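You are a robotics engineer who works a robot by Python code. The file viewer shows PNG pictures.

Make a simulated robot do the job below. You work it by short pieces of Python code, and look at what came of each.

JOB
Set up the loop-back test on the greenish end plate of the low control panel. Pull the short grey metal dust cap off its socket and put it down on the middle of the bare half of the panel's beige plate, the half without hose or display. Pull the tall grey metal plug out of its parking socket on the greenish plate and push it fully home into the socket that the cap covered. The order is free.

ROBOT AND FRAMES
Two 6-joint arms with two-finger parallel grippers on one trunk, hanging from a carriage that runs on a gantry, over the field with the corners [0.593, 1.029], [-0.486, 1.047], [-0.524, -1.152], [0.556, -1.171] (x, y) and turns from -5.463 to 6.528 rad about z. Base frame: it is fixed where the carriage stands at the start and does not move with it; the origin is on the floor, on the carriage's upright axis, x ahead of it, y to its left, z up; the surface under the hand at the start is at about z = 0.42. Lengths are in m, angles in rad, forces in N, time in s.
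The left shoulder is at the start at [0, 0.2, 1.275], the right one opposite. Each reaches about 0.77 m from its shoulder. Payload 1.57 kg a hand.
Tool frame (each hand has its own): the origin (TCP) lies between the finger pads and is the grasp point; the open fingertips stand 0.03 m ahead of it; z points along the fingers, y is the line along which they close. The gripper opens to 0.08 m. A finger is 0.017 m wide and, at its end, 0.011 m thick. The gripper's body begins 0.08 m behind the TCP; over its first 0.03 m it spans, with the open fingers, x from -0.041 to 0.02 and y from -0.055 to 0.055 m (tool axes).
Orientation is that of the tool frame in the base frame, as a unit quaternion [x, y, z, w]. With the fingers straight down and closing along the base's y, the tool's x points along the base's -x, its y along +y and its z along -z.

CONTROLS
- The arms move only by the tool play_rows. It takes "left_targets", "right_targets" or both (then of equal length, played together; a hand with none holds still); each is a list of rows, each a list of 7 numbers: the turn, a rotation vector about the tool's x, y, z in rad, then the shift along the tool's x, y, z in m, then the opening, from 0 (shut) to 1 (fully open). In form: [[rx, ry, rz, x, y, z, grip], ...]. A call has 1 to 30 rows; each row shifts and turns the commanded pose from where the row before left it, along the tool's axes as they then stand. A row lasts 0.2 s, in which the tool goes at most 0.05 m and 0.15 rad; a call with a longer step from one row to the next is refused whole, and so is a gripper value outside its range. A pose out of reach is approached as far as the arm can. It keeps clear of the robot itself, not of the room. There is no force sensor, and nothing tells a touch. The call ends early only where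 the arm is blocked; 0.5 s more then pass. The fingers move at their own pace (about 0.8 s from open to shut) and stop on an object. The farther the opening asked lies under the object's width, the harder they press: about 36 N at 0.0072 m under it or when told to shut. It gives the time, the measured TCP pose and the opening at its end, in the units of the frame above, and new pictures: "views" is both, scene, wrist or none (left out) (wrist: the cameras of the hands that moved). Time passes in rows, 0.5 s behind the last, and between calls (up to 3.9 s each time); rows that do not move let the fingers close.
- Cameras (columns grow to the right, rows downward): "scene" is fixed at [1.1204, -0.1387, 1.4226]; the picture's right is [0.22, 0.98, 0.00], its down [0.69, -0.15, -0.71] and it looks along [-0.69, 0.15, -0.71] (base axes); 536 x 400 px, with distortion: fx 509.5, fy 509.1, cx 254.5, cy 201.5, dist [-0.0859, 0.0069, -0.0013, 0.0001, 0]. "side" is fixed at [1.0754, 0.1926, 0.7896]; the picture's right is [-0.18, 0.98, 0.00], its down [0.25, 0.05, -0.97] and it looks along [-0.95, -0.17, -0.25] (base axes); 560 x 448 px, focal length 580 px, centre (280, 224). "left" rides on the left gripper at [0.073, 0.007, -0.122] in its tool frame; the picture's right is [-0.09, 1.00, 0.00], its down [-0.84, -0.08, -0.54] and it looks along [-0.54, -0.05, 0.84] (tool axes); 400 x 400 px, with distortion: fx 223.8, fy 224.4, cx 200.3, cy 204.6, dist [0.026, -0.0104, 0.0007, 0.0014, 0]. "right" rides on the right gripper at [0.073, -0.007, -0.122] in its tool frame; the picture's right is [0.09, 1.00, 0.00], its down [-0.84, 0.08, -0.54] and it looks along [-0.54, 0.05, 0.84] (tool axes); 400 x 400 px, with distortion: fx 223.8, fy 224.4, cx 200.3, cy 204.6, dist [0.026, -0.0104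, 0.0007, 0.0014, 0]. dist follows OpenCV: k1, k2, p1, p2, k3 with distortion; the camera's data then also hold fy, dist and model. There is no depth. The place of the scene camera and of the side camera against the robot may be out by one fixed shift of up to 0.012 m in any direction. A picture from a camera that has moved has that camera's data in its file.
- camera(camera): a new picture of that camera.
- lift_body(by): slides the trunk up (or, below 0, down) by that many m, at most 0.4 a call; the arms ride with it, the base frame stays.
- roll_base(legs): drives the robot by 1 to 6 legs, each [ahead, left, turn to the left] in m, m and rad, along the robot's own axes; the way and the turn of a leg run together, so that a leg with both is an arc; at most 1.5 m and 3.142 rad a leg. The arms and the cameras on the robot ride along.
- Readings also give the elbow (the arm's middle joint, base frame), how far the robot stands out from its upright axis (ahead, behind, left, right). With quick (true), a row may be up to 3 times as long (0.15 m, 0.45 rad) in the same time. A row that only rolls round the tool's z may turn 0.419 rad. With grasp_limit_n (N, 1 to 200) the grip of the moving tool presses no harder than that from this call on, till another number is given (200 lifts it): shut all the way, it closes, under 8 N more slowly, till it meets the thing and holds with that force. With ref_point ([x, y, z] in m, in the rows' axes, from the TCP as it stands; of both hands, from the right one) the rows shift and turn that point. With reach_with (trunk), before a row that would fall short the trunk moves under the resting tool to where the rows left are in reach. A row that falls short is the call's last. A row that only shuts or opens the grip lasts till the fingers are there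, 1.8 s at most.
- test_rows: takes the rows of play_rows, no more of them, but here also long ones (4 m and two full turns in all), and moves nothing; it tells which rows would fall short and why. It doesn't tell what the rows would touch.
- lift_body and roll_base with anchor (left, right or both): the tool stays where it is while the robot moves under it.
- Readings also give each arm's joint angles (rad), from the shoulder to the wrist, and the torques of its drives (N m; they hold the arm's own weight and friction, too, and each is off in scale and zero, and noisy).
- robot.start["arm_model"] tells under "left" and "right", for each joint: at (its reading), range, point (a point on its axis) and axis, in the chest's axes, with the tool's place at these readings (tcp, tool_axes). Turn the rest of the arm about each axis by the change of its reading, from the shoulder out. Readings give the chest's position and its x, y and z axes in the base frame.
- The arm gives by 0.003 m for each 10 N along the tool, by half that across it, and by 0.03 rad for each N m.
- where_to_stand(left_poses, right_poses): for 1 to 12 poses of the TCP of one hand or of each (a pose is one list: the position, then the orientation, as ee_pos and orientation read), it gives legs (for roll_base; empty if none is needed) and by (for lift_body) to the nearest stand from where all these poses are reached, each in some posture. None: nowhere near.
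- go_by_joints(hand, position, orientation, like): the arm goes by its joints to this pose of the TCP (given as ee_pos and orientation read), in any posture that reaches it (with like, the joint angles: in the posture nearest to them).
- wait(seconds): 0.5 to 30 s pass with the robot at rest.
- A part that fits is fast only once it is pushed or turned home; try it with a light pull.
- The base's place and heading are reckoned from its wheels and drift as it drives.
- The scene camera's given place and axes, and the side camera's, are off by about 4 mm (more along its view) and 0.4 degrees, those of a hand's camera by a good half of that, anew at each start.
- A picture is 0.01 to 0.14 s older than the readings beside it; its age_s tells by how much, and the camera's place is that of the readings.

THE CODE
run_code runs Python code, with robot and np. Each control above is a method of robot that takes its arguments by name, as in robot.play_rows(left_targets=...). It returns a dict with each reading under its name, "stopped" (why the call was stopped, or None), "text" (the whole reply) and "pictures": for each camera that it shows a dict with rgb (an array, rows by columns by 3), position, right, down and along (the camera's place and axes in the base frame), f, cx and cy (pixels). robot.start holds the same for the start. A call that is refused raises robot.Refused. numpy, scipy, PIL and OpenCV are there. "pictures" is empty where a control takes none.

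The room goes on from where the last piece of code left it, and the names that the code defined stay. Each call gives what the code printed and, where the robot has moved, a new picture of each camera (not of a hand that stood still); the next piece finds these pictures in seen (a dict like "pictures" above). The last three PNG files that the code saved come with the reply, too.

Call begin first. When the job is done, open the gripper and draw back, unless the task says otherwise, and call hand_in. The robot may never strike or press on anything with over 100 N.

Request:
begin()

```text
The code runs in /workdir/runs/start0.
t: 0.0
left_ee_pos: [0.3221, 0.292, 0.6278]
left_orientation: [0.0, 1.0, 0.0, 0.0]
left_width: 0.0799
left_joint angles: [0.278, 0.45, 0.0, 0.501, 0.0, -0.951, -0.278]
left_joint torques: [-0.36, 9.37, 0.01, 2.31, -0.01, -0.08, 0.04]
left_elbow: [0.1545, 0.2447, 1.0176]
right_ee_pos: [0.2751, -0.0121, 0.6271]
right_orientation: [0.0, 1.0, 0.001, 0.001]
right_width: 0.0799
right_joint angles: [-0.599, 0.44, 0.0, 0.52, 0.0, -0.96, 0.599]
right_joint torques: [-0.42, 9.12, -0.02, 2.96, -0.02, -0.03, -0.04]
right_elbow: [0.1294, -0.1099, 1.0152]
trunk travel left (down, up): [-0.594, 0.042]
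robot x, y, heading: [0.0057, 0.0006, -0.0]
stands out: [0.367, 0.094, 0.346, 0.287]
chest position: [0.0002, 0.0004, 1.275]
chest axes: [[1.0, 0.0, 0.0], [0.0, 1.0, 0.0], [0.0, 0.0, 1.0]]
at 0 s; pictures: scene, right, left, side
```

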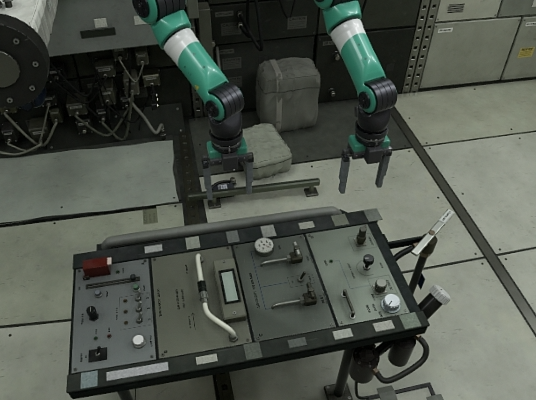

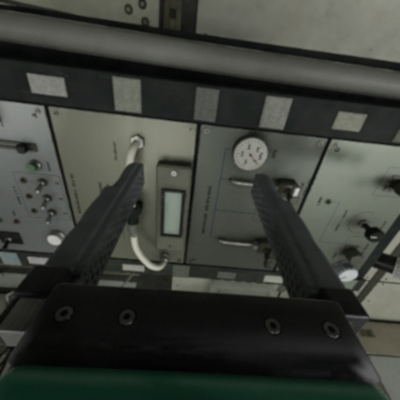

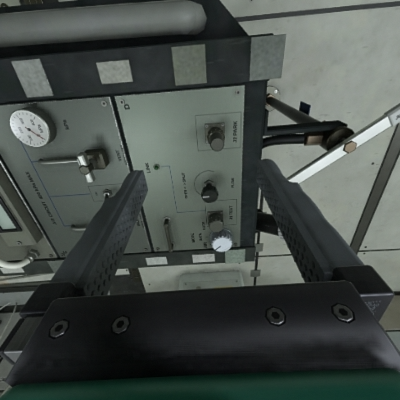

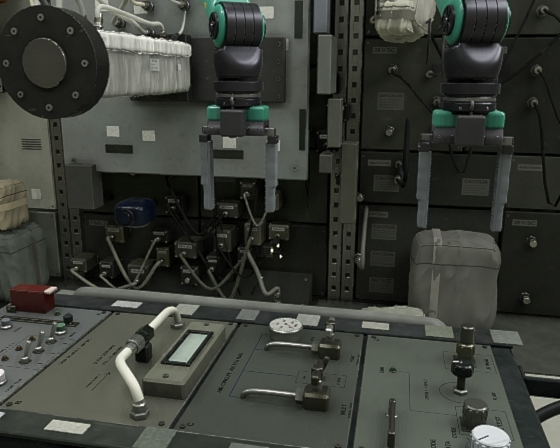

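```python
from PIL import Image
import cv2, json
print(robot.start.keys())
for k,v in robot.start['pictures'].items():
    print(k,{a:(b if a!='rgb' else b.shape) for a,b in v.items()})
def crop(p,box,s,name):
    im=Image.fromarray(p['rgb']).crop(box)
    im=im.resize((im.width*s,im.height*s),Image.BICUBIC); im.save(name)
P=robot.start['pictures']
crop(P['scene'],(290,190,470,350),6,'a.png')
crop(P['side'],(360,300,560,448),5,'b.png')
crop(P['left'],(110,70,290,280),5,'c.png')
print(robot.start['arm_model'])
```

```text
dict_keys(['stopped', 'text', 't', 'left_ee_pos', 'left_orientation', 'left_width', 'left_joint angles', 'left_joint torques', 'left_elbow', 'right_ee_pos', 'right_orientation', 'right_width', 'right_joint angles', 'right_joint torques', 'right_elbow', 'trunk travel left (down, up)', 'robot x, y, heading', 'stands out', 'chest position', 'chest axes', 'pictures', 'arm_model'])
scene {'position': array([ 1.1204, -0.1387,  1.4226]), 'right': array([0.2151, 0.9766, 0.    ]), 'down': array([ 0.6912, -0.1523, -0.7064]), 'along': array([-0.6899,  0.152 , -0.7078]), 'f': 509.5, 'cx': 254.5, 'cy': 201.5, 'fy': 509.1, 'dist': array([-0.0859,  0.0069, -0.0013,  0.0001,  0.    ]), 'model': 'radial', 'age_s': 0.076, 'rgb': (400, 536, 3)}
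right {'position': array([ 0.2021, -0.0187,  0.7476]), 'right': array([-0.0927,  0.9957, -0.0016]), 'down': array([0.8367, 0.0787, 0.5419]), 'along': array([ 0.5397,  0.0489, -0.8404]), 'f': 223.8, 'cx': 200.3, 'cy': 204.6, 'fy': 224.4, 'dist': array([ 0.026 , -0.0104,  0.0007,  0.0014,  0.    ]), 'model': 'radial', 'age_s': 0.038, 'rgb': (400, 400, 3)}
left {'position': array([0.2488, 0.2974, 0.7482]), 'right': array([9.300e-02, 9.956e-01, 1.000e-04]), 'down': array([ 0.8371, -0.0782,  0.5414]), 'along': array([ 0.5391, -0.0503, -0.8408]), 'f': 223.8, 'cx': 200.3, 'cy': 204.6, 'fy': 224.4, 'dist': array([ 0.026 , -0.0104,  0.0007,  0.0014,  0.    ]), 'model': 'radial', 'age_s': 0.038, 'rgb': (400, 400, 3)}
side {'position': array([1.0754, 0.1926, 0.7896]), 'right': array([-0.1807,  0.9835,  0.    ]), 'down': array([ 0.2476,  0.0455, -0.9678]), 'along': array([-0.9519, -0.1749, -0.2517]), 'f': 580.2, 'cx': 280.0, 'cy': 224.0, 'age_s': 0.066, 'rgb': (448, 560, 3)}
{'left': {'at': [0.27786, 0.45064, 0.0, 0.50091, 0.0, -0.95138, -0.27803], 'range': [[-1.8675, 1.8675], [-1.15192, 2.16421], [0.0, 0.0], [0.03491, 2.56563], [-2.86234, 2.86234], [-0.95993, 2.00713], [-3.00197, 3.00197]], 'point': [[0.0, 0.1996, 0.0952], [0.0, 0.1996, 0.0], [0.0381, 0.2104, -0.0818], [0.1558, 0.244, -0.2581], [0.1961, 0.2555, -0.329], [0.3213, 0.2912, -0.4217], [0.3213, 0.2912, -0.4917]], 'axis': [[0.0, 0.0, 1.0], [0.2743, -0.9616, 0.0], [0.0, 0.0, 0.0], [0.2743, -0.9616, 0.0], [-0.7831, -0.2234, 0.5804], [0.2743, -0.9616, 0.0], [-0.0002, -0.0001, 1.0]], 'slides': [False, False, False, False, False, False, False], 'tcp': [0.3213, 0.2912, -0.6467], 'tool_axes': [[-1.0, 0.0002, -0.0002], [0.0002, 1.0, 0.0001], [0.0002, 0.0001, -1.0]]}, 'right': {'at': [-0.59847, 0.43947, 0.0, 0.52063, 0.0, -0.95993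, 0.59847], 'range': [[-1.8675, 1.8675], [-1.15192, 2.16421], [0.0, 0.0], [0.03491, 2.56563], [-2.86234, 2.86234], [-0.95993, 2.00713], [-3.00197, 3.00197]], 'point': [[0.0, -0.1996, 0.0952], [0.0, -0.1996, 0.0], [0.0319, -0.1778, -0.0822], [0.1315, -0.1099, -0.2599], [0.1666, -0.086, -0.3304], [0.2748, -0.0122, -0.4221], [0.2748, -0.0122, -0.4921]], 'axis': [[0.0, 0.0, -1.0], [0.5633, -0.8262, 0.0], [0.0, 0.0, 0.0], [0.5633, -0.8262, 0.0], [0.6769, 0.4615, -0.5734], [0.5633, -0.8262, 0.0], [0.0001, 0.0001, -1.0]], 'slides': [False, False, False, False, False, False, False], 'tcp': [0.2748, -0.0122, -0.6471], 'tool_axes': [[-1.0, 0.0, -0.0001], [0.0, 1.0, 0.0001], [0.0001, 0.0001, -1.0]]}}
at 0 s; pictures: a.png, b.png, c.png
```

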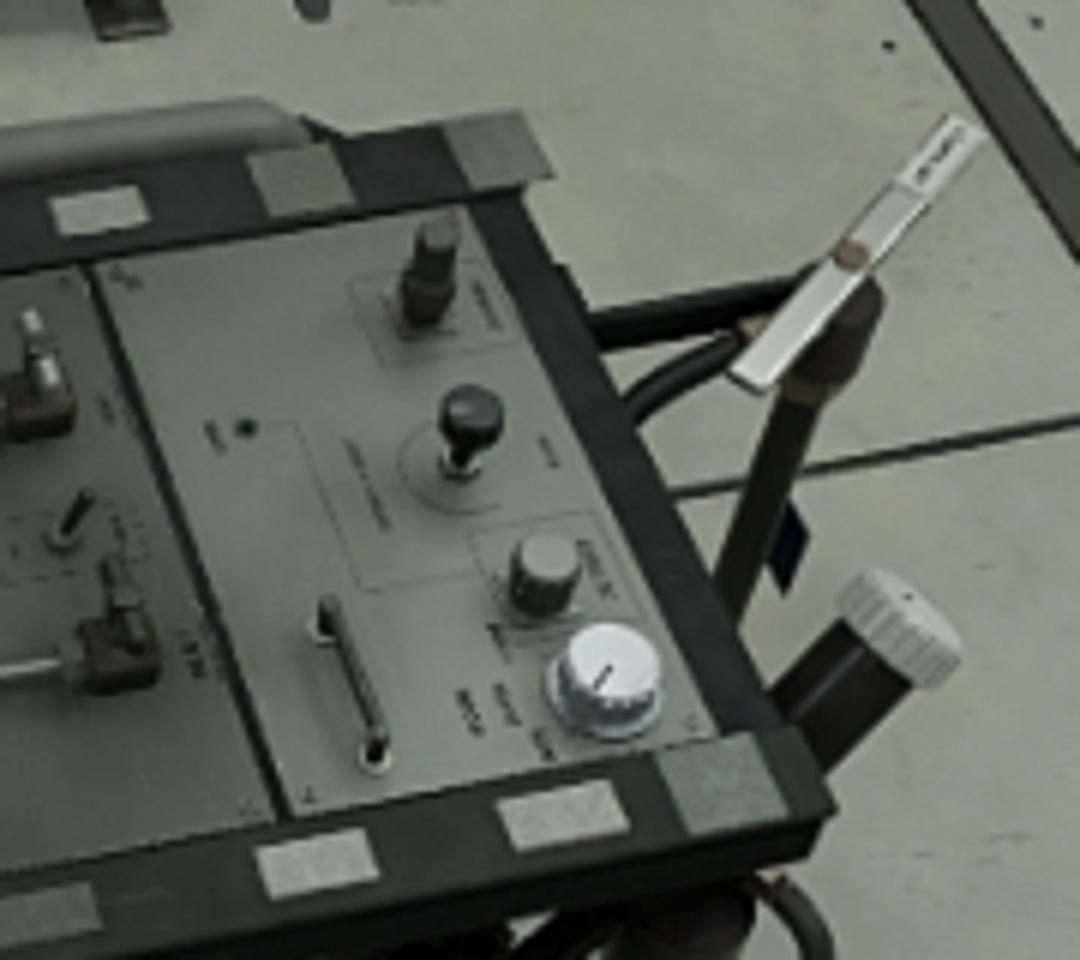

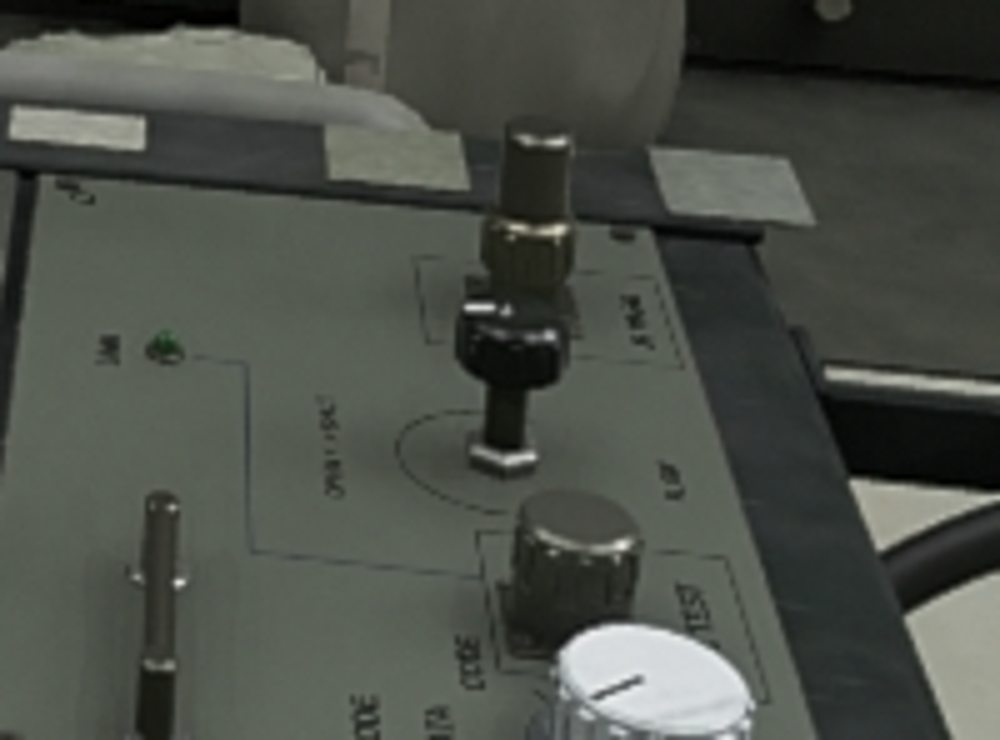

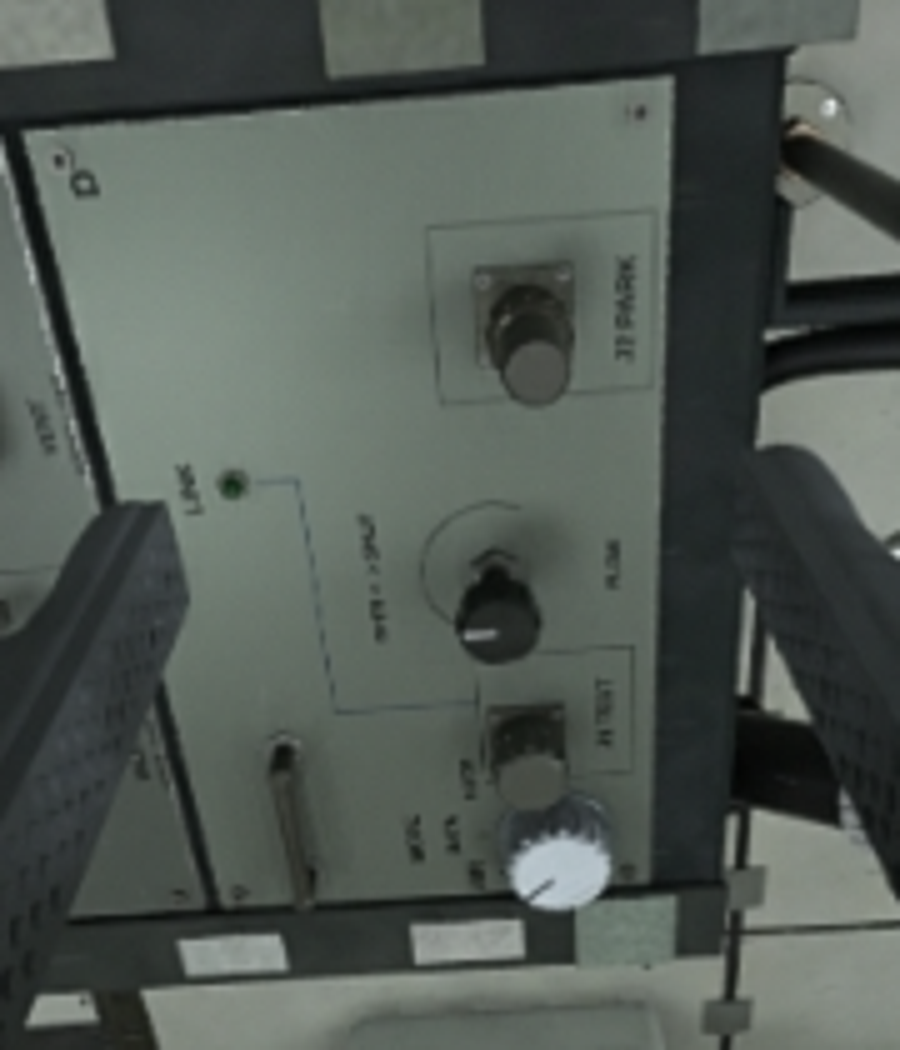

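```python
from scipy.spatial.transform import Rotation as Rot
def Kd(p):
    K=np.array([[p['f'],0,p['cx']],[0,p.get('fy',p['f']),p['cy']],[0,0,1.]])
    d=np.array(p.get('dist',np.zeros(5)),float)
    return K,d
def Rc(p): return np.array([p['right'],p['down'],p['along']])
def ray(p,uv):
    K,d=Kd(p)
    n=cv2.undistortPoints(np.array([[uv]],float),K,d)[0,0]
    v=Rc(p).T@np.array([n[0],n[1],1.]); return np.array(p['position']),v/np.linalg.norm(v)
def proj(p,X):
    K,d=Kd(p); X=np.atleast_2d(np.array(X,float))
    c=(X-p['position'])@Rc(p).T
    return cv2.projectPoints(c,np.zeros(3),np.zeros(3),K,d)[0][:,0]
def tri(obs):
    A=np.zeros((3,3));b=np.zeros(3)
    for p,uv in obs:
        o,v=ray(p,uv);M=np.eye(3)-np.outer(v,v);A+=M;b+=M@o
    X=np.linalg.solve(A,b)
    return X,[np.round(proj(p,X)[0]-uv,1) for p,uv in obs]
def onz(p,uv,z):
    o,v=ray(p,uv);return o+v*(z-o[2])/v[2]
P0=P
sa=lambda x,y:((x+.5)/6-.5+290,(y+.5)/6-.5+190)
sb=lambda x,y:((x+.5)/5-.5+360,(y+.5)/5-.5+300)
sc=lambda x,y:((x+.5)/5-.5+110,(y+.5)/5-.5+70)
F={'plugtop':[(437,234),(537,128),(535,372)],
'captop':[(546,556),(579,518),(531,781)],
'flowtop':[(472,405),(513,318),(498,632)],
'whitetop':[(612,657),(655,675),(560,872)],
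'link':[(246,428),(165,349),(232,484)],
'corner1':[(298,423),(247,364),(298,481)],
'corner2':[(361,591),(252,551),(335,712)],
'plateTR':[(466,204),(652,229),(673,76)],
'plateTL':[(93,265),(38,175),(22,130)],
'boxTL':[(351,284),(415,258),(428,228)],
'boxTR':[(492,259),(655,277),(655,211)],
'j1box':[(596,511),(727,557),(633,647)],
}
for k,v in F.items():
    X,e=tri([(P['scene'],sa(*v[0])),(P['side'],sb(*v[1])),(P['left'],sc(*v[2]))])
    print(k,X.round(4),e)
crop(P['scene'],(140,230,280,380),6,'a.png')
crop(P['right'],(30,90,220,290),5,'b.png')
crop(P['side'],(0,280,260,448),4,'c.png')
```

```text
plugtop [0.3409 0.3093 0.4687] [array([-1.1, -0.7]), array([2. , 1.2]), array([-0.2,  1.1])]
captop [0.4912 0.3016 0.444 ] [array([-1.3, -0.7]), array([2.5, 1.8]), array([0. , 0.8])]
flowtop [0.423  0.2948 0.4563] [array([-1.2, -0.3]), array([2.3, 0.7]), array([0.1, 0.7])]
whitetop [0.5387 0.3103 0.4389] [array([-1.5, -0.6]), array([2.7, 1.9]), array([0.2, 0.8])]
link [0.3845 0.2152 0.4184] [array([-1.3, -0.9]), array([1.6, 1.5]), array([0.6, 1.2])]
corner1 [0.3861 0.2364 0.4174] [array([-1.8, -0.8]), array([2.1, 1.3]), array([0.9, 1.3])]
corner2 [0.4741 0.2342 0.418 ] [array([-1.3, -0.7]), array([1.8, 1.5]), array([0.3, 0.8])]
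plateTR [0.2837 0.3521 0.4161] [array([-1.4, -0.6]), array([2.3, 0.8]), array([0.2, 1.4])]
plateTL [0.2809 0.1791 0.416 ] [array([-1.3, -1. ]), array([1.5, 1.2]), array([1. , 1.8])]
boxTL [0.3156 0.2849 0.4159] [array([-1.9, -1. ]), array([2.5, 1.5]), array([0.7, 1.8])]
boxTR [0.317  0.3486 0.4172] [array([-2.4, -0.8]), array([3.2, 1.3]), array([1. , 1.8])]
j1box [0.4572 0.3411 0.4177] [array([-1.8, -0.8]), array([2.9, 1.9]), array([0.4, 1. ])]
at 0 s; pictures: a.png, b.png, c.png
```

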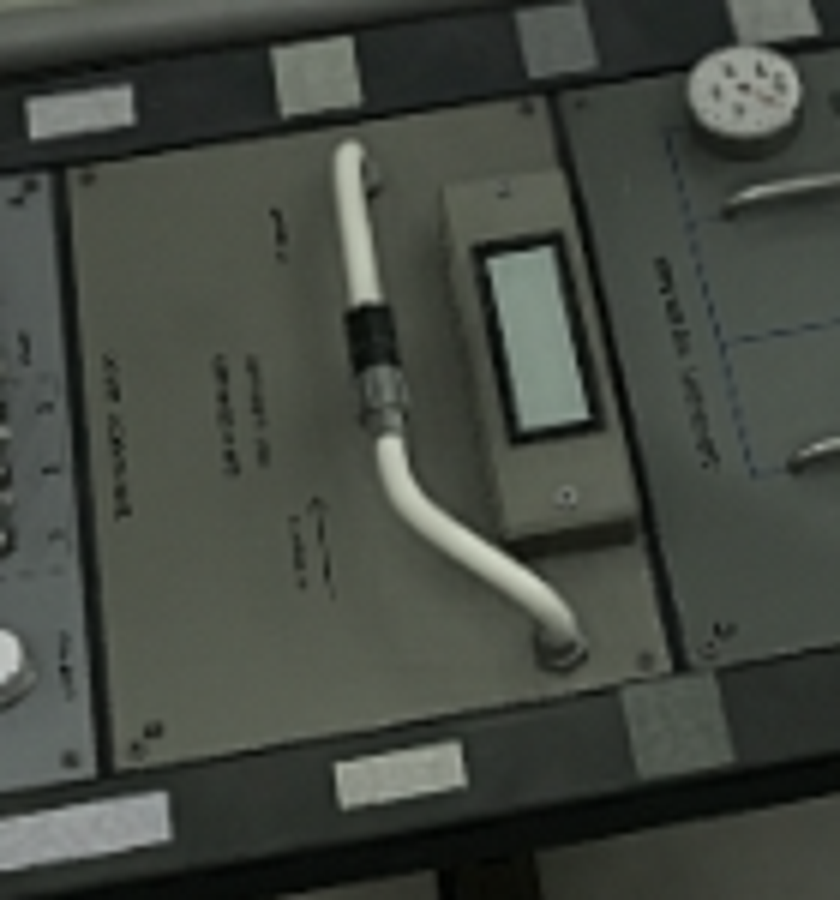

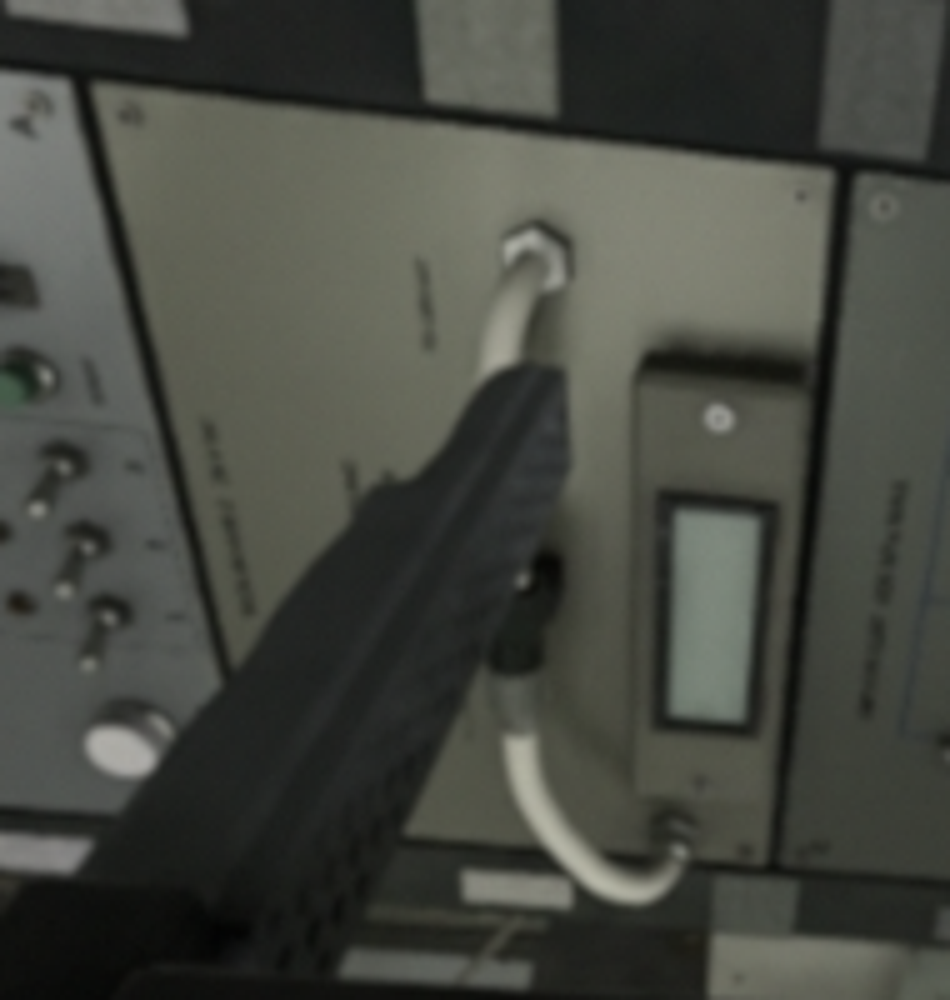

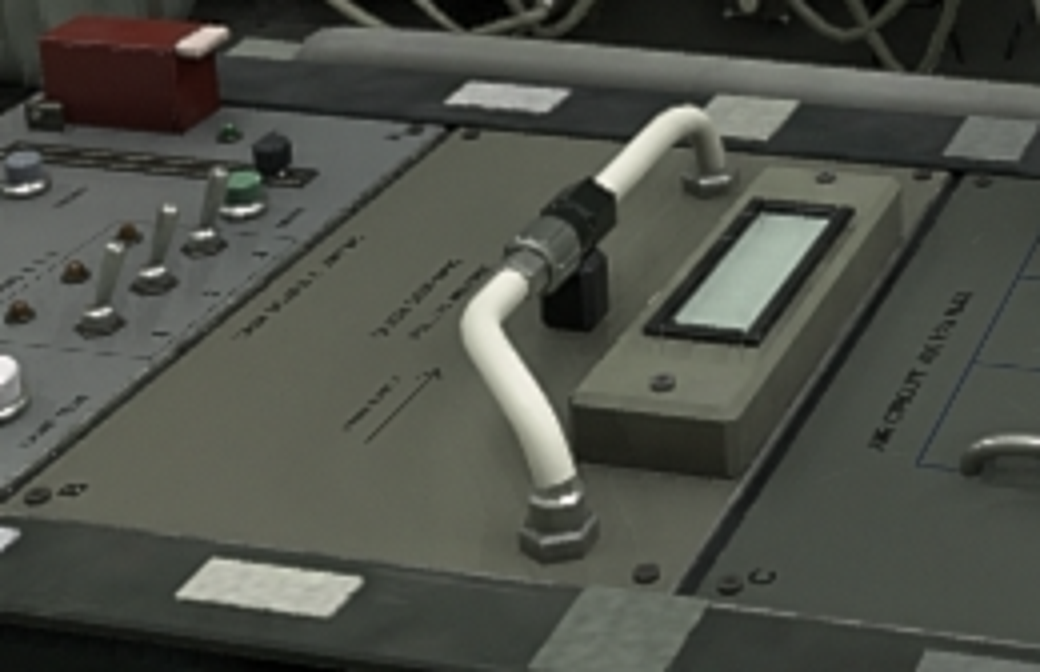

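```python
sa2=lambda x,y:((x+.5)/6-.5+140,(y+.5)/6-.5+230)
sb2=lambda x,y:((x+.5)/5-.5+30,(y+.5)/5-.5+90)
sc2=lambda x,y:((x+.5)/4-.5+0,(y+.5)/4-.5+280)
for uv in [(66,168),(545,96),(672,670),(113,770),(370,180),(562,652)]:
    print('scene',onz(P['scene'],sa2(*uv),0.417).round(4))
for uv in [(90,82),(835,170),(770,865),(537,255)]:
    print('right',onz(P['right'],sb2(*uv),0.417).round(4))
q=[0,1,0,0]
print(robot.where_to_stand(left_poses=[[0.341,0.309,0.47]+q,[0.341,0.309,0.55]+q,[0.491,0.302,0.452]+q,[0.491,0.302,0.55]+q]))
print(robot.where_to_stand(left_poses=[[0.341,0.309,0.47]+q,[0.341,0.309,0.55]+q,[0.491,0.302,0.452]+q,[0.491,0.302,0.55]+q,[0.42,-0.15,0.452]+q,[0.42,-0.15,0.55]+q]))
```

```text
scene [ 0.2794 -0.2219  0.417 ]
scene [ 0.2833 -0.0176  0.417 ]
scene [ 0.5638 -0.0226  0.417 ]
scene [ 0.5612 -0.2274  0.417 ]
scene [ 0.3128 -0.0976  0.417 ]
scene [ 0.5478 -0.0607  0.417 ]
right [ 0.2753 -0.2213  0.417 ]
right [ 0.2787 -0.0174  0.417 ]
right [ 0.5619 -0.0211  0.417 ]
right [ 0.3111 -0.1034  0.417 ]
{'stopped': None, 'text': 'legs: None\nby: None', 'legs': None, 'by': None, 'pictures': {}}
{'stopped': None, 'text': 'legs: None\nby: None', 'legs': None, 'by': None, 'pictures': {}}
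at 0 s; pictures: scene, side
```

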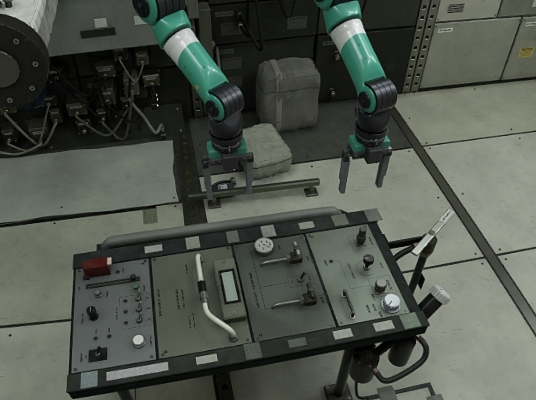

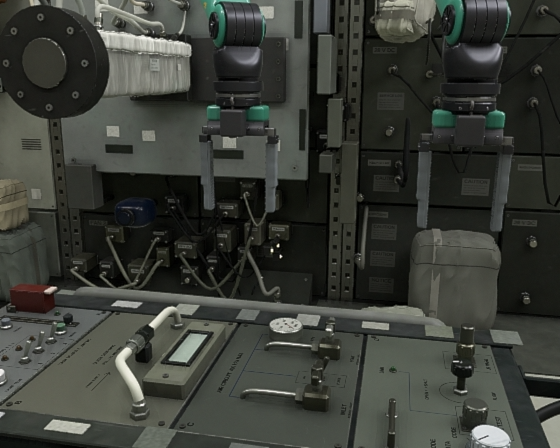

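```python
for rows in ([[0,0,0,0,0,0.01,1]]*10,[[0,0,0,0,0,-0.01,1]]*10,[[0,0,0,0.01,0,0,1]]*20,[[0,0,0,-0.01,0,0,1]]*10):
    print(robot.test_rows(left_targets=rows)['text']);print()
for ps in ([[0.341,0.309,0.47]],[[0.491,0.302,0.452]],[[0.341,0.309,0.47],[0.341,0.309,0.52]],[[0.341,0.309,0.47],[0.491,0.302,0.47]],[[0.341,0.309,0.47],[0.491,0.302,0.47],[0.341,0.309,0.52],[0.491,0.302,0.52]]):
    print(ps,robot.where_to_stand(left_poses=[p+q for p in ps])['text'])
```

```text
left hand would fall short: row 1, 2, 3, 4, 5, 6, 7, 8, 9, 10 (row 1: the arm is stretched; short by 0.004 m and 0.0 rad; the last pose is in reach with the trunk moved by -0.1 m; with reach_with the robot looks for a place from which the rows are in reach)

left hand would fall short: row 1, 2, 3, 4, 5, 6, 7, 8, 9, 10 (row 1: joint 5 at its end (1 is at the shoulder); short by 0.009 m and 0.0 rad; no clear posture reaches the last pose from here; it does with the tool turned by [-0.367, -0.367, 0.0] rad about the base axes; with reach_with the robot looks for a place from which the rows are in reach)

left hand would fall short: row 1, 2, 3, 4, 5, 6, 7, 8, 9, 10, 11, 12, 13, 14, 15, 16, 17, 18, 19, 20 (row 1: joint 5 at its end (1 is at the shoulder); short by 0.007 m and 0.0 rad; no clear posture reaches the last pose from here; it does with the tool turned by [0.262, 0.0, 0.0] rad about the base axes; with reach_with the robot looks for a place from which the rows are in reach)

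left hand would fall short: row 2, 3, 4, 5, 6, 7, 8, 9, 10 (row 2: the arm is stretched; short by 0.009 m and 0.0 rad; the last pose is in reach with the trunk moved by -0.1 m; with reach_with the robot looks for a place from which the rows are in reach)

[[0.341, 0.309, 0.47]] legs: [[0.3, -0.075, 0.0]]
by: -0.2
[[0.491, 0.302, 0.452]] legs: [[0.375, 0.0, 0.0], [0.0, 0.0, -0.262]]
by: -0.2
[[0.341, 0.309, 0.47], [0.341, 0.309, 0.52]] legs: [[0.375, 0.075, 0.0], [0.0, 0.0, -0.262]]
by: -0.2
[[0.341, 0.309, 0.47], [0.491, 0.302, 0.47]] legs: [[0.375, 0.0, 0.0], [0.0, 0.0, -0.262]]
by: -0.2
[[0.341, 0.309, 0.47], [0.491, 0.302, 0.47], [0.341, 0.309, 0.52], [0.491, 0.302, 0.52]] legs: None
by: None
at 0 s; pictures: scene, side
```

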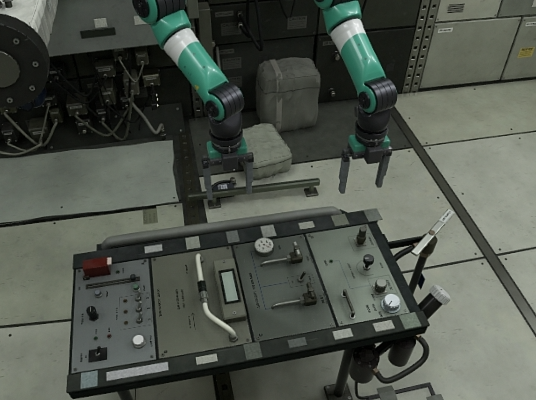

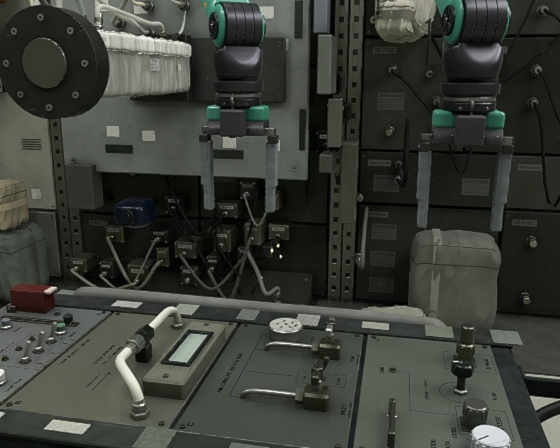

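```python
AM=robot.start['arm_model']
def fk(hand,qj,allp=False):
    m=AM[hand];R=np.eye(3);t=np.zeros(3);pts=[]
    for i in range(7):
        a=np.array(m['axis'][i]);p=np.array(m['point'][i])
        pts.append(R@p+t)
        if np.linalg.norm(a)<.5: continue
        Ri=Rot.from_rotvec(a/np.linalg.norm(a)*(qj[i]-m['at'][i])).as_matrix()
        t=t+R@(p-Ri@p);R=R@Ri
    T=R@np.array(m['tcp'])+t;Rt=R@np.array(m['tool_axes']).T
    return (T,Rt,pts) if allp else (T,Rt)
from scipy.optimize import least_squares
def ik(hand,pos,Rt,q0):
    idx=[0,1,3,4,5,6];rg=np.array(AM[hand]['range'])[idx]
    def full(x):
        q=np.zeros(7);q[idx]=x;return q
    def f(x):
        T,R=fk(hand,full(x));return np.r_[T-pos,0.2*Rot.from_matrix(R@Rt.T).as_rotvec()]
    s=least_squares(f,np.clip(np.array(q0)[idx],rg[:,0]+1e-3,rg[:,1]-1e-3),bounds=(rg[:,0],rg[:,1]))
    return full(s.x),np.linalg.norm(s.fun)
Rdown=Rot.from_quat([0,1,0,0]).as_matrix()
base=np.array([0.50,-0.03,1.15])
for p in ([0.341,0.309],[0.491,0.302],[0.42,0.305],[0.40,0.25],[0.55,0.33]):
    for z in (0.43,0.45,0.5,0.54,0.57):
        qq,e=ik('left',np.array(p+[z])-base,Rdown,[-1,-0.8,0,1,0,-0.2,1])
        print(p,z,qq.round(2),round(e,4))
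print('flange',tri([(P['scene'],(3,68)),(P['side'],(43,62))]))
print('lever end',tri([(P['scene'],(450,211)),(P['left'],(398,113))]), tri([(P['scene'],(432,232.5)),(P['left'],(350,146))]))
print('redbox',tri([(P['scene'],(109,257)),(P['side'],(55,287))]))
```

```text
[0.341, 0.309] 0.43 [-0.72 -0.62  0.    0.49 -0.    0.13  0.72] 0.0
[0.341, 0.309] 0.45 [-0.72 -0.78  0.    0.83  0.   -0.05  0.72] 0.0
[0.341, 0.309] 0.5 [-0.72 -1.01  0.    1.27  0.   -0.26  0.72] 0.0
[0.341, 0.309] 0.54 [-0.72 -1.15  0.    1.51  0.   -0.36  0.72] 0.0005
[0.341, 0.309] 0.57 [-0.72 -1.15  0.    1.6   0.   -0.5   0.72] 0.0281
[0.491, 0.302] 0.43 [-1.5  -0.66  0.    0.92  0.   -0.26  1.5 ] 0.0
[0.491, 0.302] 0.45 [-1.5  -0.76  0.    1.11  0.   -0.36  1.5 ] 0.0
[0.491, 0.302] 0.5 [-1.5  -0.94  0.    1.48  0.   -0.54  1.5 ] 0.0
[0.491, 0.302] 0.54 [-1.5  -1.06  0.    1.71  0.   -0.65  1.5 ] 0.0
[0.491, 0.302] 0.57 [-1.5  -1.14  0.    1.86  0.   -0.72  1.5 ] 0.0
[0.42, 0.305] 0.43 [-1.04 -0.67  0.    0.84  0.   -0.16  1.04] 0.0
[0.42, 0.305] 0.45 [-1.04 -0.78  0.    1.05  0.   -0.27  1.04] 0.0
[0.42, 0.305] 0.5 [-1.04 -0.97  0.    1.42  0.   -0.46  1.04] 0.0
[0.42, 0.305] 0.54 [-1.04 -1.1   0.    1.66  0.   -0.56  1.04] 0.0
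[0.42, 0.305] 0.57 [-1.04 -1.15  0.    1.8   0.   -0.67  1.04] 0.0088
[0.4, 0.25] 0.43 [-0.68 -0.66  0.    0.93  0.   -0.27  0.68] 0.0
[0.4, 0.25] 0.45 [-0.68 -0.75  0.    1.13  0.   -0.37  0.68] 0.0
[0.4, 0.25] 0.5 [-0.68 -0.93  0.    1.48  0.   -0.55  0.68] 0.0
[0.4, 0.25] 0.54 [-0.68 -1.05  0.    1.71  0.   -0.66  0.68] 0.0
[0.4, 0.25] 0.57 [-0.68 -1.14  0.    1.87  0.   -0.73  0.68] 0.0
[0.55, 0.33] 0.43 [-1.87 -0.67  0.    0.79 -0.02 -0.12  1.89] 0.0007
[0.55, 0.33] 0.45 [-1.87 -0.78  0.    1.01 -0.01 -0.23  1.88] 0.0007
[0.55, 0.33] 0.5 [-1.87 -0.98  0.    1.4  -0.01 -0.42  1.87] 0.0007
[0.55, 0.33] 0.54 [-1.87 -1.11  0.    1.63 -0.   -0.52  1.87] 0.0007
[0.55, 0.33] 0.57 [-1.87 -1.15  0.    1.76 -0.   -0.64  1.87] 0.0132
flange (array([-0.03675719, -0.49651431,  0.81251769]), [array([-0.8,  0.8]), array([ 1.3, -0.6])])
lever end (array([0.33011978, 0.554246  , 0.45111075]), [array([-4.9,  3.4]), array([16.3, -0.1])]) (array([0.37112053, 0.49819893, 0.4366982 ]), [array([-0.4,  0.2]), array([1. , 0.1])])
redbox (array([ 0.2905393 , -0.31610962,  0.46052732]), [array([ 0.6, -0.8]), array([-1.4,  0.8])])
at 0 s; pictures: none, as the robot has not moved
```

```python
def show(r):
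    print({k:r[k] for k in ['stopped','t','left_ee_pos','left_orientation','left_width','left_joint angles','left_joint torques','chest position','robot x, y, heading'] if k in r})
def chest(r): return np.array(r['chest position']),np.array(r['chest axes']).T
def gojoints(hand,qj,r):
    c,A=chest(r);T,R=fk(hand,qj)
    return robot.go_by_joints(hand=hand,position=(c+A@T).tolist(),orientation=Rot.from_matrix(A@R).as_quat().tolist(),like=list(map(float,qj)))
r=robot.lift_body(by=0.035);show(r)
r=gojoints('right',[0.3,-0.4,0,2.1,0,-0.8,0],r);print(r['text'])
```

```text
{'stopped': None, 't': 1.0, 'left_ee_pos': [0.321, 0.2906, 0.6631], 'left_orientation': [0.0, 1.0, 0.0, 0.0], 'left_width': 0.0799, 'left_joint angles': [0.278, 0.452, 0.0, 0.496, 0.0, -0.946, -0.278], 'left_joint torques': [-0.36, 9.23, 0.04, 2.64, 0.0, -0.16, 0.03], 'chest position': [-0.0002, 0.0005, 1.3093], 'robot x, y, heading': [0.0057, 0.0006, -0.0]}
t: 4.0
left_ee_pos: [0.3209, 0.291, 0.6639]
left_orientation: [0.0, 1.0, 0.0, 0.0]
left_width: 0.0799
left_joint angles: [0.278, 0.456, 0.0, 0.492, 0.0, -0.946, -0.278]
left_joint torques: [-0.48, 8.71, 0.15, 2.56, -0.03, -0.07, 0.05]
left_elbow: [0.1579, 0.2441, 1.0526]
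right_ee_pos: [0.3123, -0.2959, 0.8742]
right_orientation: [0.133, 0.891, -0.064, 0.429]
right_width: 0.0799
right_joint angles: [0.302, -0.398, 0.0, 2.1, 0.005, -0.805, -0.009]
right_joint torques: [-0.17, 0.89, 0.19, 4.99, -0.09, 0.91, 0.02]
right_elbow: [-0.0816, -0.1726, 1.0158]
trunk travel left (down, up): [-0.629, 0.007]
robot x, y, heading: [0.0057, 0.0006, -0.0]
stands out: [0.368, 0.144, 0.346, 0.353]
chest position: [-0.0002, 0.0005, 1.3091]
chest axes: [[1.0, 0.0, 0.0], [0.0, 1.0, 0.0], [0.0, 0.0, 1.0]]
at 4 s; pictures: scene, right, left, side
```

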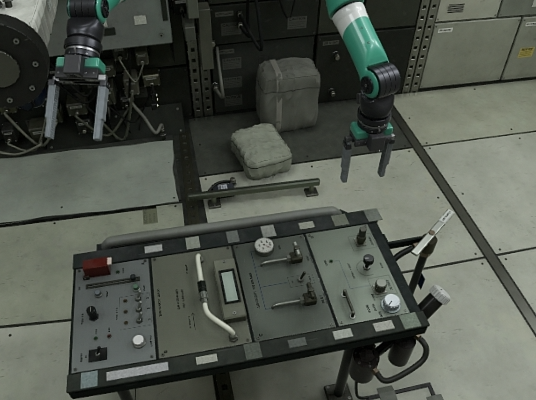

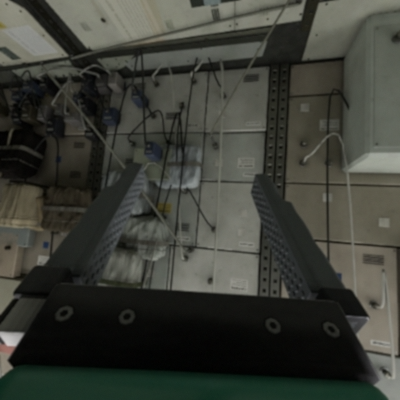

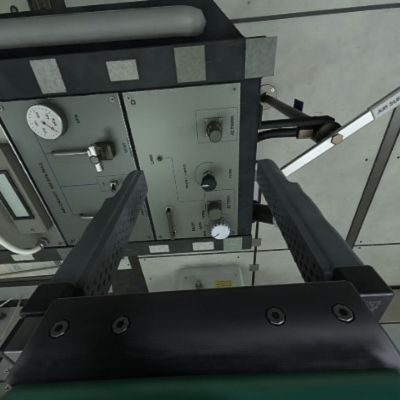

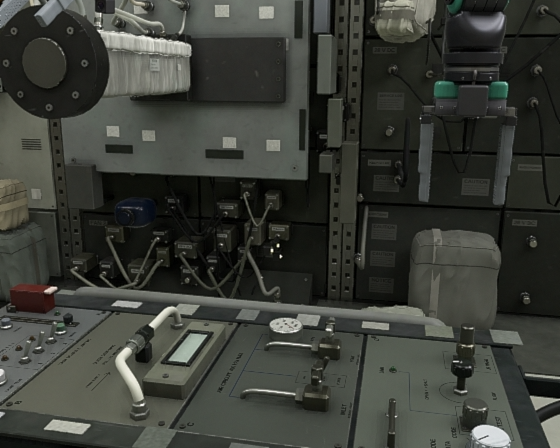

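```python
S1=dict(seen)
r=robot.roll_base(legs=[[0.3,-0.03,0]]);show(r)
r=gojoints('left',[-1.04,-1.05,0,1.58,0,-0.53,1.04],r);print(r['text'])
```

```text
{'stopped': None, 't': 6.3, 'left_ee_pos': [0.6258, 0.2621, 0.6628], 'left_orientation': [0.0, 1.0, 0.0, 0.0], 'left_width': 0.0799, 'left_joint angles': [0.278, 0.452, 0.0, 0.499, 0.0, -0.951, -0.278], 'left_joint torques': [-0.42, 8.82, -0.03, 2.66, -0.01, -0.15, 0.02], 'chest position': [0.3042, -0.0306, 1.3103], 'robot x, y, heading': [0.3008, -0.0327, -0.001]}
t: 9.6
left_ee_pos: [0.2262, 0.3047, 0.6868]
left_orientation: [-0.001, 1.0, -0.001, 0.0]
left_width: 0.0799
left_joint angles: [-1.049, -1.052, 0.0, 1.588, 0.003, -0.532, 1.047]
left_joint torques: [-0.82, -8.98, 0.15, 1.35, -0.07, -0.14, 0.08]
left_elbow: [0.1778, 0.3816, 1.1292]
right_ee_pos: [0.6151, -0.3255, 0.8749]
right_orientation: [0.133, 0.891, -0.064, 0.429]
right_width: 0.0799
right_joint angles: [0.3, -0.4, 0.0, 2.101, 0.005, -0.805, -0.007]
right_joint torques: [-0.32, 1.49, 0.24, 4.65, -0.05, 0.84, -0.01]
right_elbow: [0.2194, -0.2026, 1.0185]
trunk travel left (down, up): [-0.629, 0.007]
robot x, y, heading: [0.3013, -0.0328, -0.001]
stands out: [0.354, 0.19, 0.487, 0.353]
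chest position: [0.3047, -0.0307, 1.3101]
chest axes: [[1.0, 0.0, 0.0], [0.0, 1.0, 0.0], [0.0, 0.0, 1.0]]
at 10 s; pictures: scene, right, left, side
```

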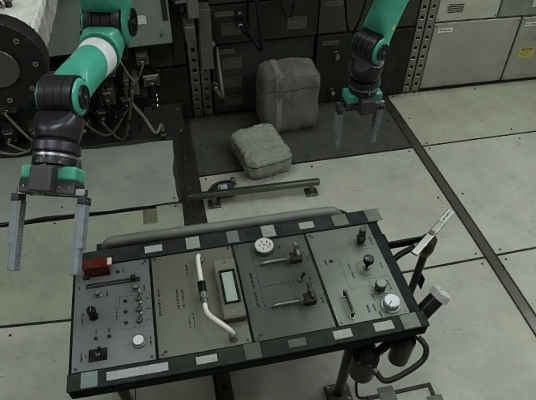

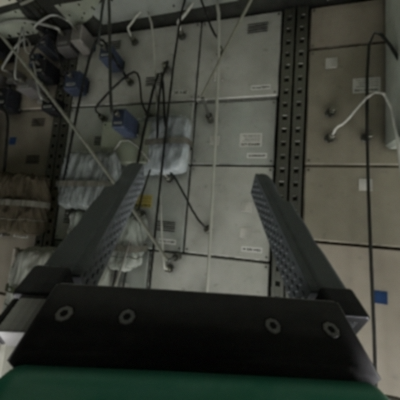

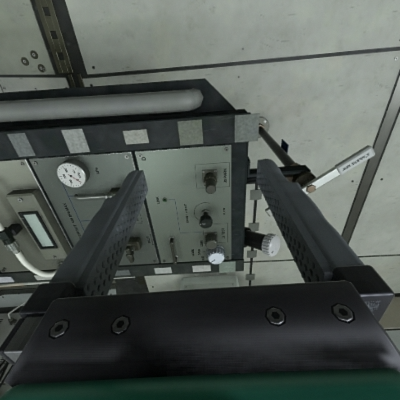

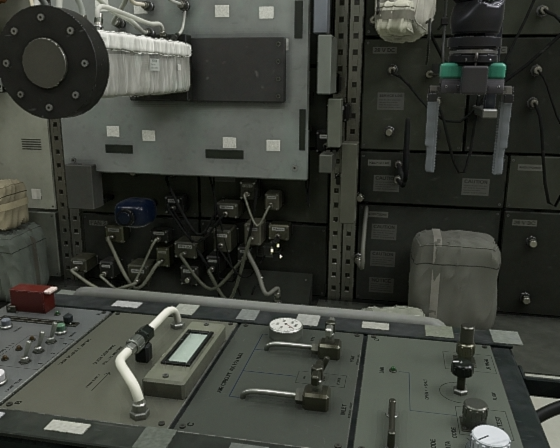

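```python
print('wall',tri([(S1['right'],(246,162)),(seen['right'],(250,140))]),tri([(S1['right'],(307,161)),(seen['right'],(330,136))]))
r=robot.roll_base(legs=[[0.195,0,0]]);show(r)
r=robot.lift_body(by=-0.10);show(r)
```

```text
wall (array([ 1.41637123, -0.33081662,  0.50831614]), [array([-0.2, -0. ]), array([0.2, 0. ])]) (array([ 1.44684353, -0.01657027,  0.49168438]), [array([-0.8, -0.6]), array([1. , 0.8])])
{'stopped': None, 't': 11.4, 'left_ee_pos': [0.4223, 0.3027, 0.6862], 'left_orientation': [0.0, 1.0, -0.001, 0.0], 'left_width': 0.0799, 'left_joint angles': [-1.047, -1.052, 0.0, 1.588, 0.003, -0.534, 1.045], 'left_joint torques': [-0.03, -8.81, 0.0, 0.99, -0.08, 0.02, 0.06], 'chest position': [0.4986, -0.0302, 1.3096], 'robot x, y, heading': [0.5005, -0.0323, -0.001]}
{'stopped': None, 't': 13.1, 'left_ee_pos': [0.4223, 0.3032, 0.5868], 'left_orientation': [0.0, 1.0, -0.001, 0.0], 'left_width': 0.0799, 'left_joint angles': [-1.047, -1.056, 0.0, 1.595, 0.003, -0.538, 1.045], 'left_joint torques': [-0.44, -8.15, 0.15, 0.71, 0.02, 0.02, 0.04], 'chest position': [0.5005, -0.0298, 1.2095], 'robot x, y, heading': [0.5009, -0.0323, -0.001]}
at 13 s; pictures: scene, right, left, side
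```

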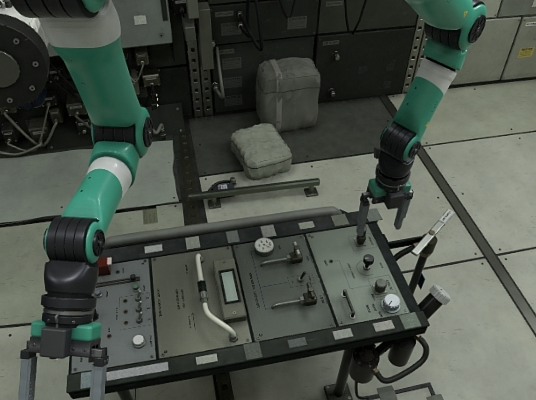

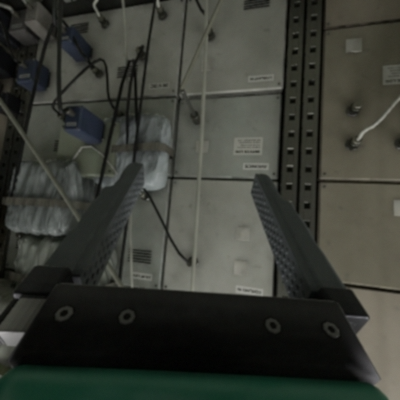

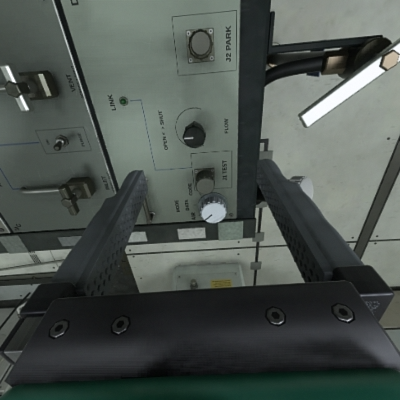

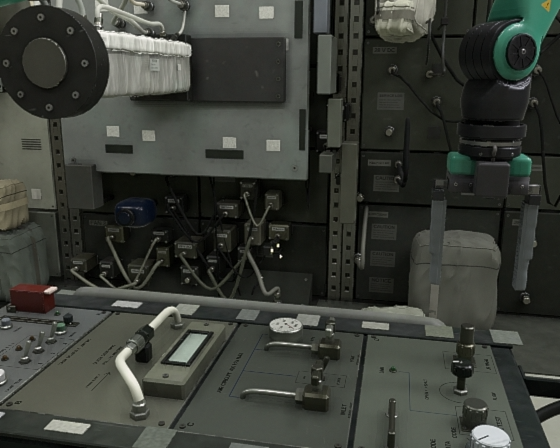

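```python
r=robot.lift_body(by=-0.055);show(r)
def pose(r): return np.array(r['left_ee_pos']),Rot.from_quat(r['left_orientation']).as_matrix()
CMD=list(pose(r)); GRIP=1.0; LOG=[]
def Ryaw(a,tilt=0): return Rot.from_euler('z',a).as_matrix()@Rot.from_euler('y',-tilt).as_matrix()@Rdown
def mkrows(p1,R1,grip,step=0.02,astep=0.12,n=None):
    p0,R0=CMD;p1=np.array(p1,float)
    rv=Rot.from_matrix(R0.T@R1).as_rotvec()
    if n is None: n=max(1,int(np.ceil(max(np.linalg.norm(p1-p0)/step,np.linalg.norm(rv)/astep))))
    rows=[];R=R0
    for i in range(n):
        rows.append([*map(float,rv/n),*map(float,R.T@(p1-p0)/n),float(grip)]);R=R@Rot.from_rotvec(rv/n).as_matrix()
    return rows
def mv(p1=None,R1=None,grip=None,step=0.02,astep=0.12,n=None,hold=1,views='wrist',test=True,quiet=False,**kw):
    global GRIP,r
    if p1 is None:p1=CMD[0]
    if R1 is None:R1=CMD[1]
    if grip is None:grip=GRIP
    rows=mkrows(p1,R1,grip,step,astep,n)+[[0,0,0,0,0,0,float(grip)]]*hold
    if test:
        t=robot.test_rows(left_targets=rows)['text']
        if 'fall short' in t and 'would fall short:' in t: raise RuntimeError(t)
    r=robot.play_rows(left_targets=rows,views=views,**kw)
    CMD[0]=np.array(p1,float);CMD[1]=R1;GRIP=grip
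    p,R=pose(r)
    if not quiet: print('stop',r['stopped'],'pos',p,'err mm',((p-CMD[0])*1e3).round(1),'rot err',Rot.from_matrix(R@CMD[1].T).as_rotvec().round(4),'w',r['left_width'],'chestz',r['chest position'][2])
    LOG.append(r)
    return r
print(robot.test_rows(left_targets=mkrows([0.42,0.305,0.525],Rdown,1))['text'])
V=[]
for p,a in [([0.42,0.305,0.525],0),([0.49,0.305,0.525],0),([0.35,0.305,0.525],0)]:
    mv(p,Ryaw(a),hold=2);V.append(r)
for i,v in enumerate(V): crop(v['pictures']['left'],(50,0,350,300),3,f'v{i}.png')
```

```text
{'stopped': None, 't': 14.3, 'left_ee_pos': [0.4227, 0.3039, 0.5306], 'left_orientation': [0.0, 1.0, -0.001, -0.001], 'left_width': 0.0799, 'left_joint angles': [-1.049, -1.056, 0.0, 1.593, 0.003, -0.538, 1.047], 'left_joint torques': [-0.61, -8.1, 0.07, 0.69, 0.03, 0.05, 0.06], 'chest position': [0.4991, -0.031, 1.1533], 'robot x, y, heading': [0.5009, -0.0323, -0.001]}
every row is in reach
stop None pos [0.4197 0.3037 0.5254] err mm [-0.3 -1.3  0.4] rot err [-0.002  0.     0.   ] w 0.0799 chestz 1.1535
stop None pos [0.4899 0.3041 0.5262] err mm [-0.1 -0.9  1.2] rot err [-0.002  0.002  0.   ] w 0.0799 chestz 1.1535
stop None pos [0.349  0.306  0.5263] err mm [-1.   1.   1.3] rot err [-0.002 -0.002  0.   ] w 0.0799 chestz 1.1535
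at 18 s; pictures: scene, right, left, side, v0.png, v1.png, v2.png
```

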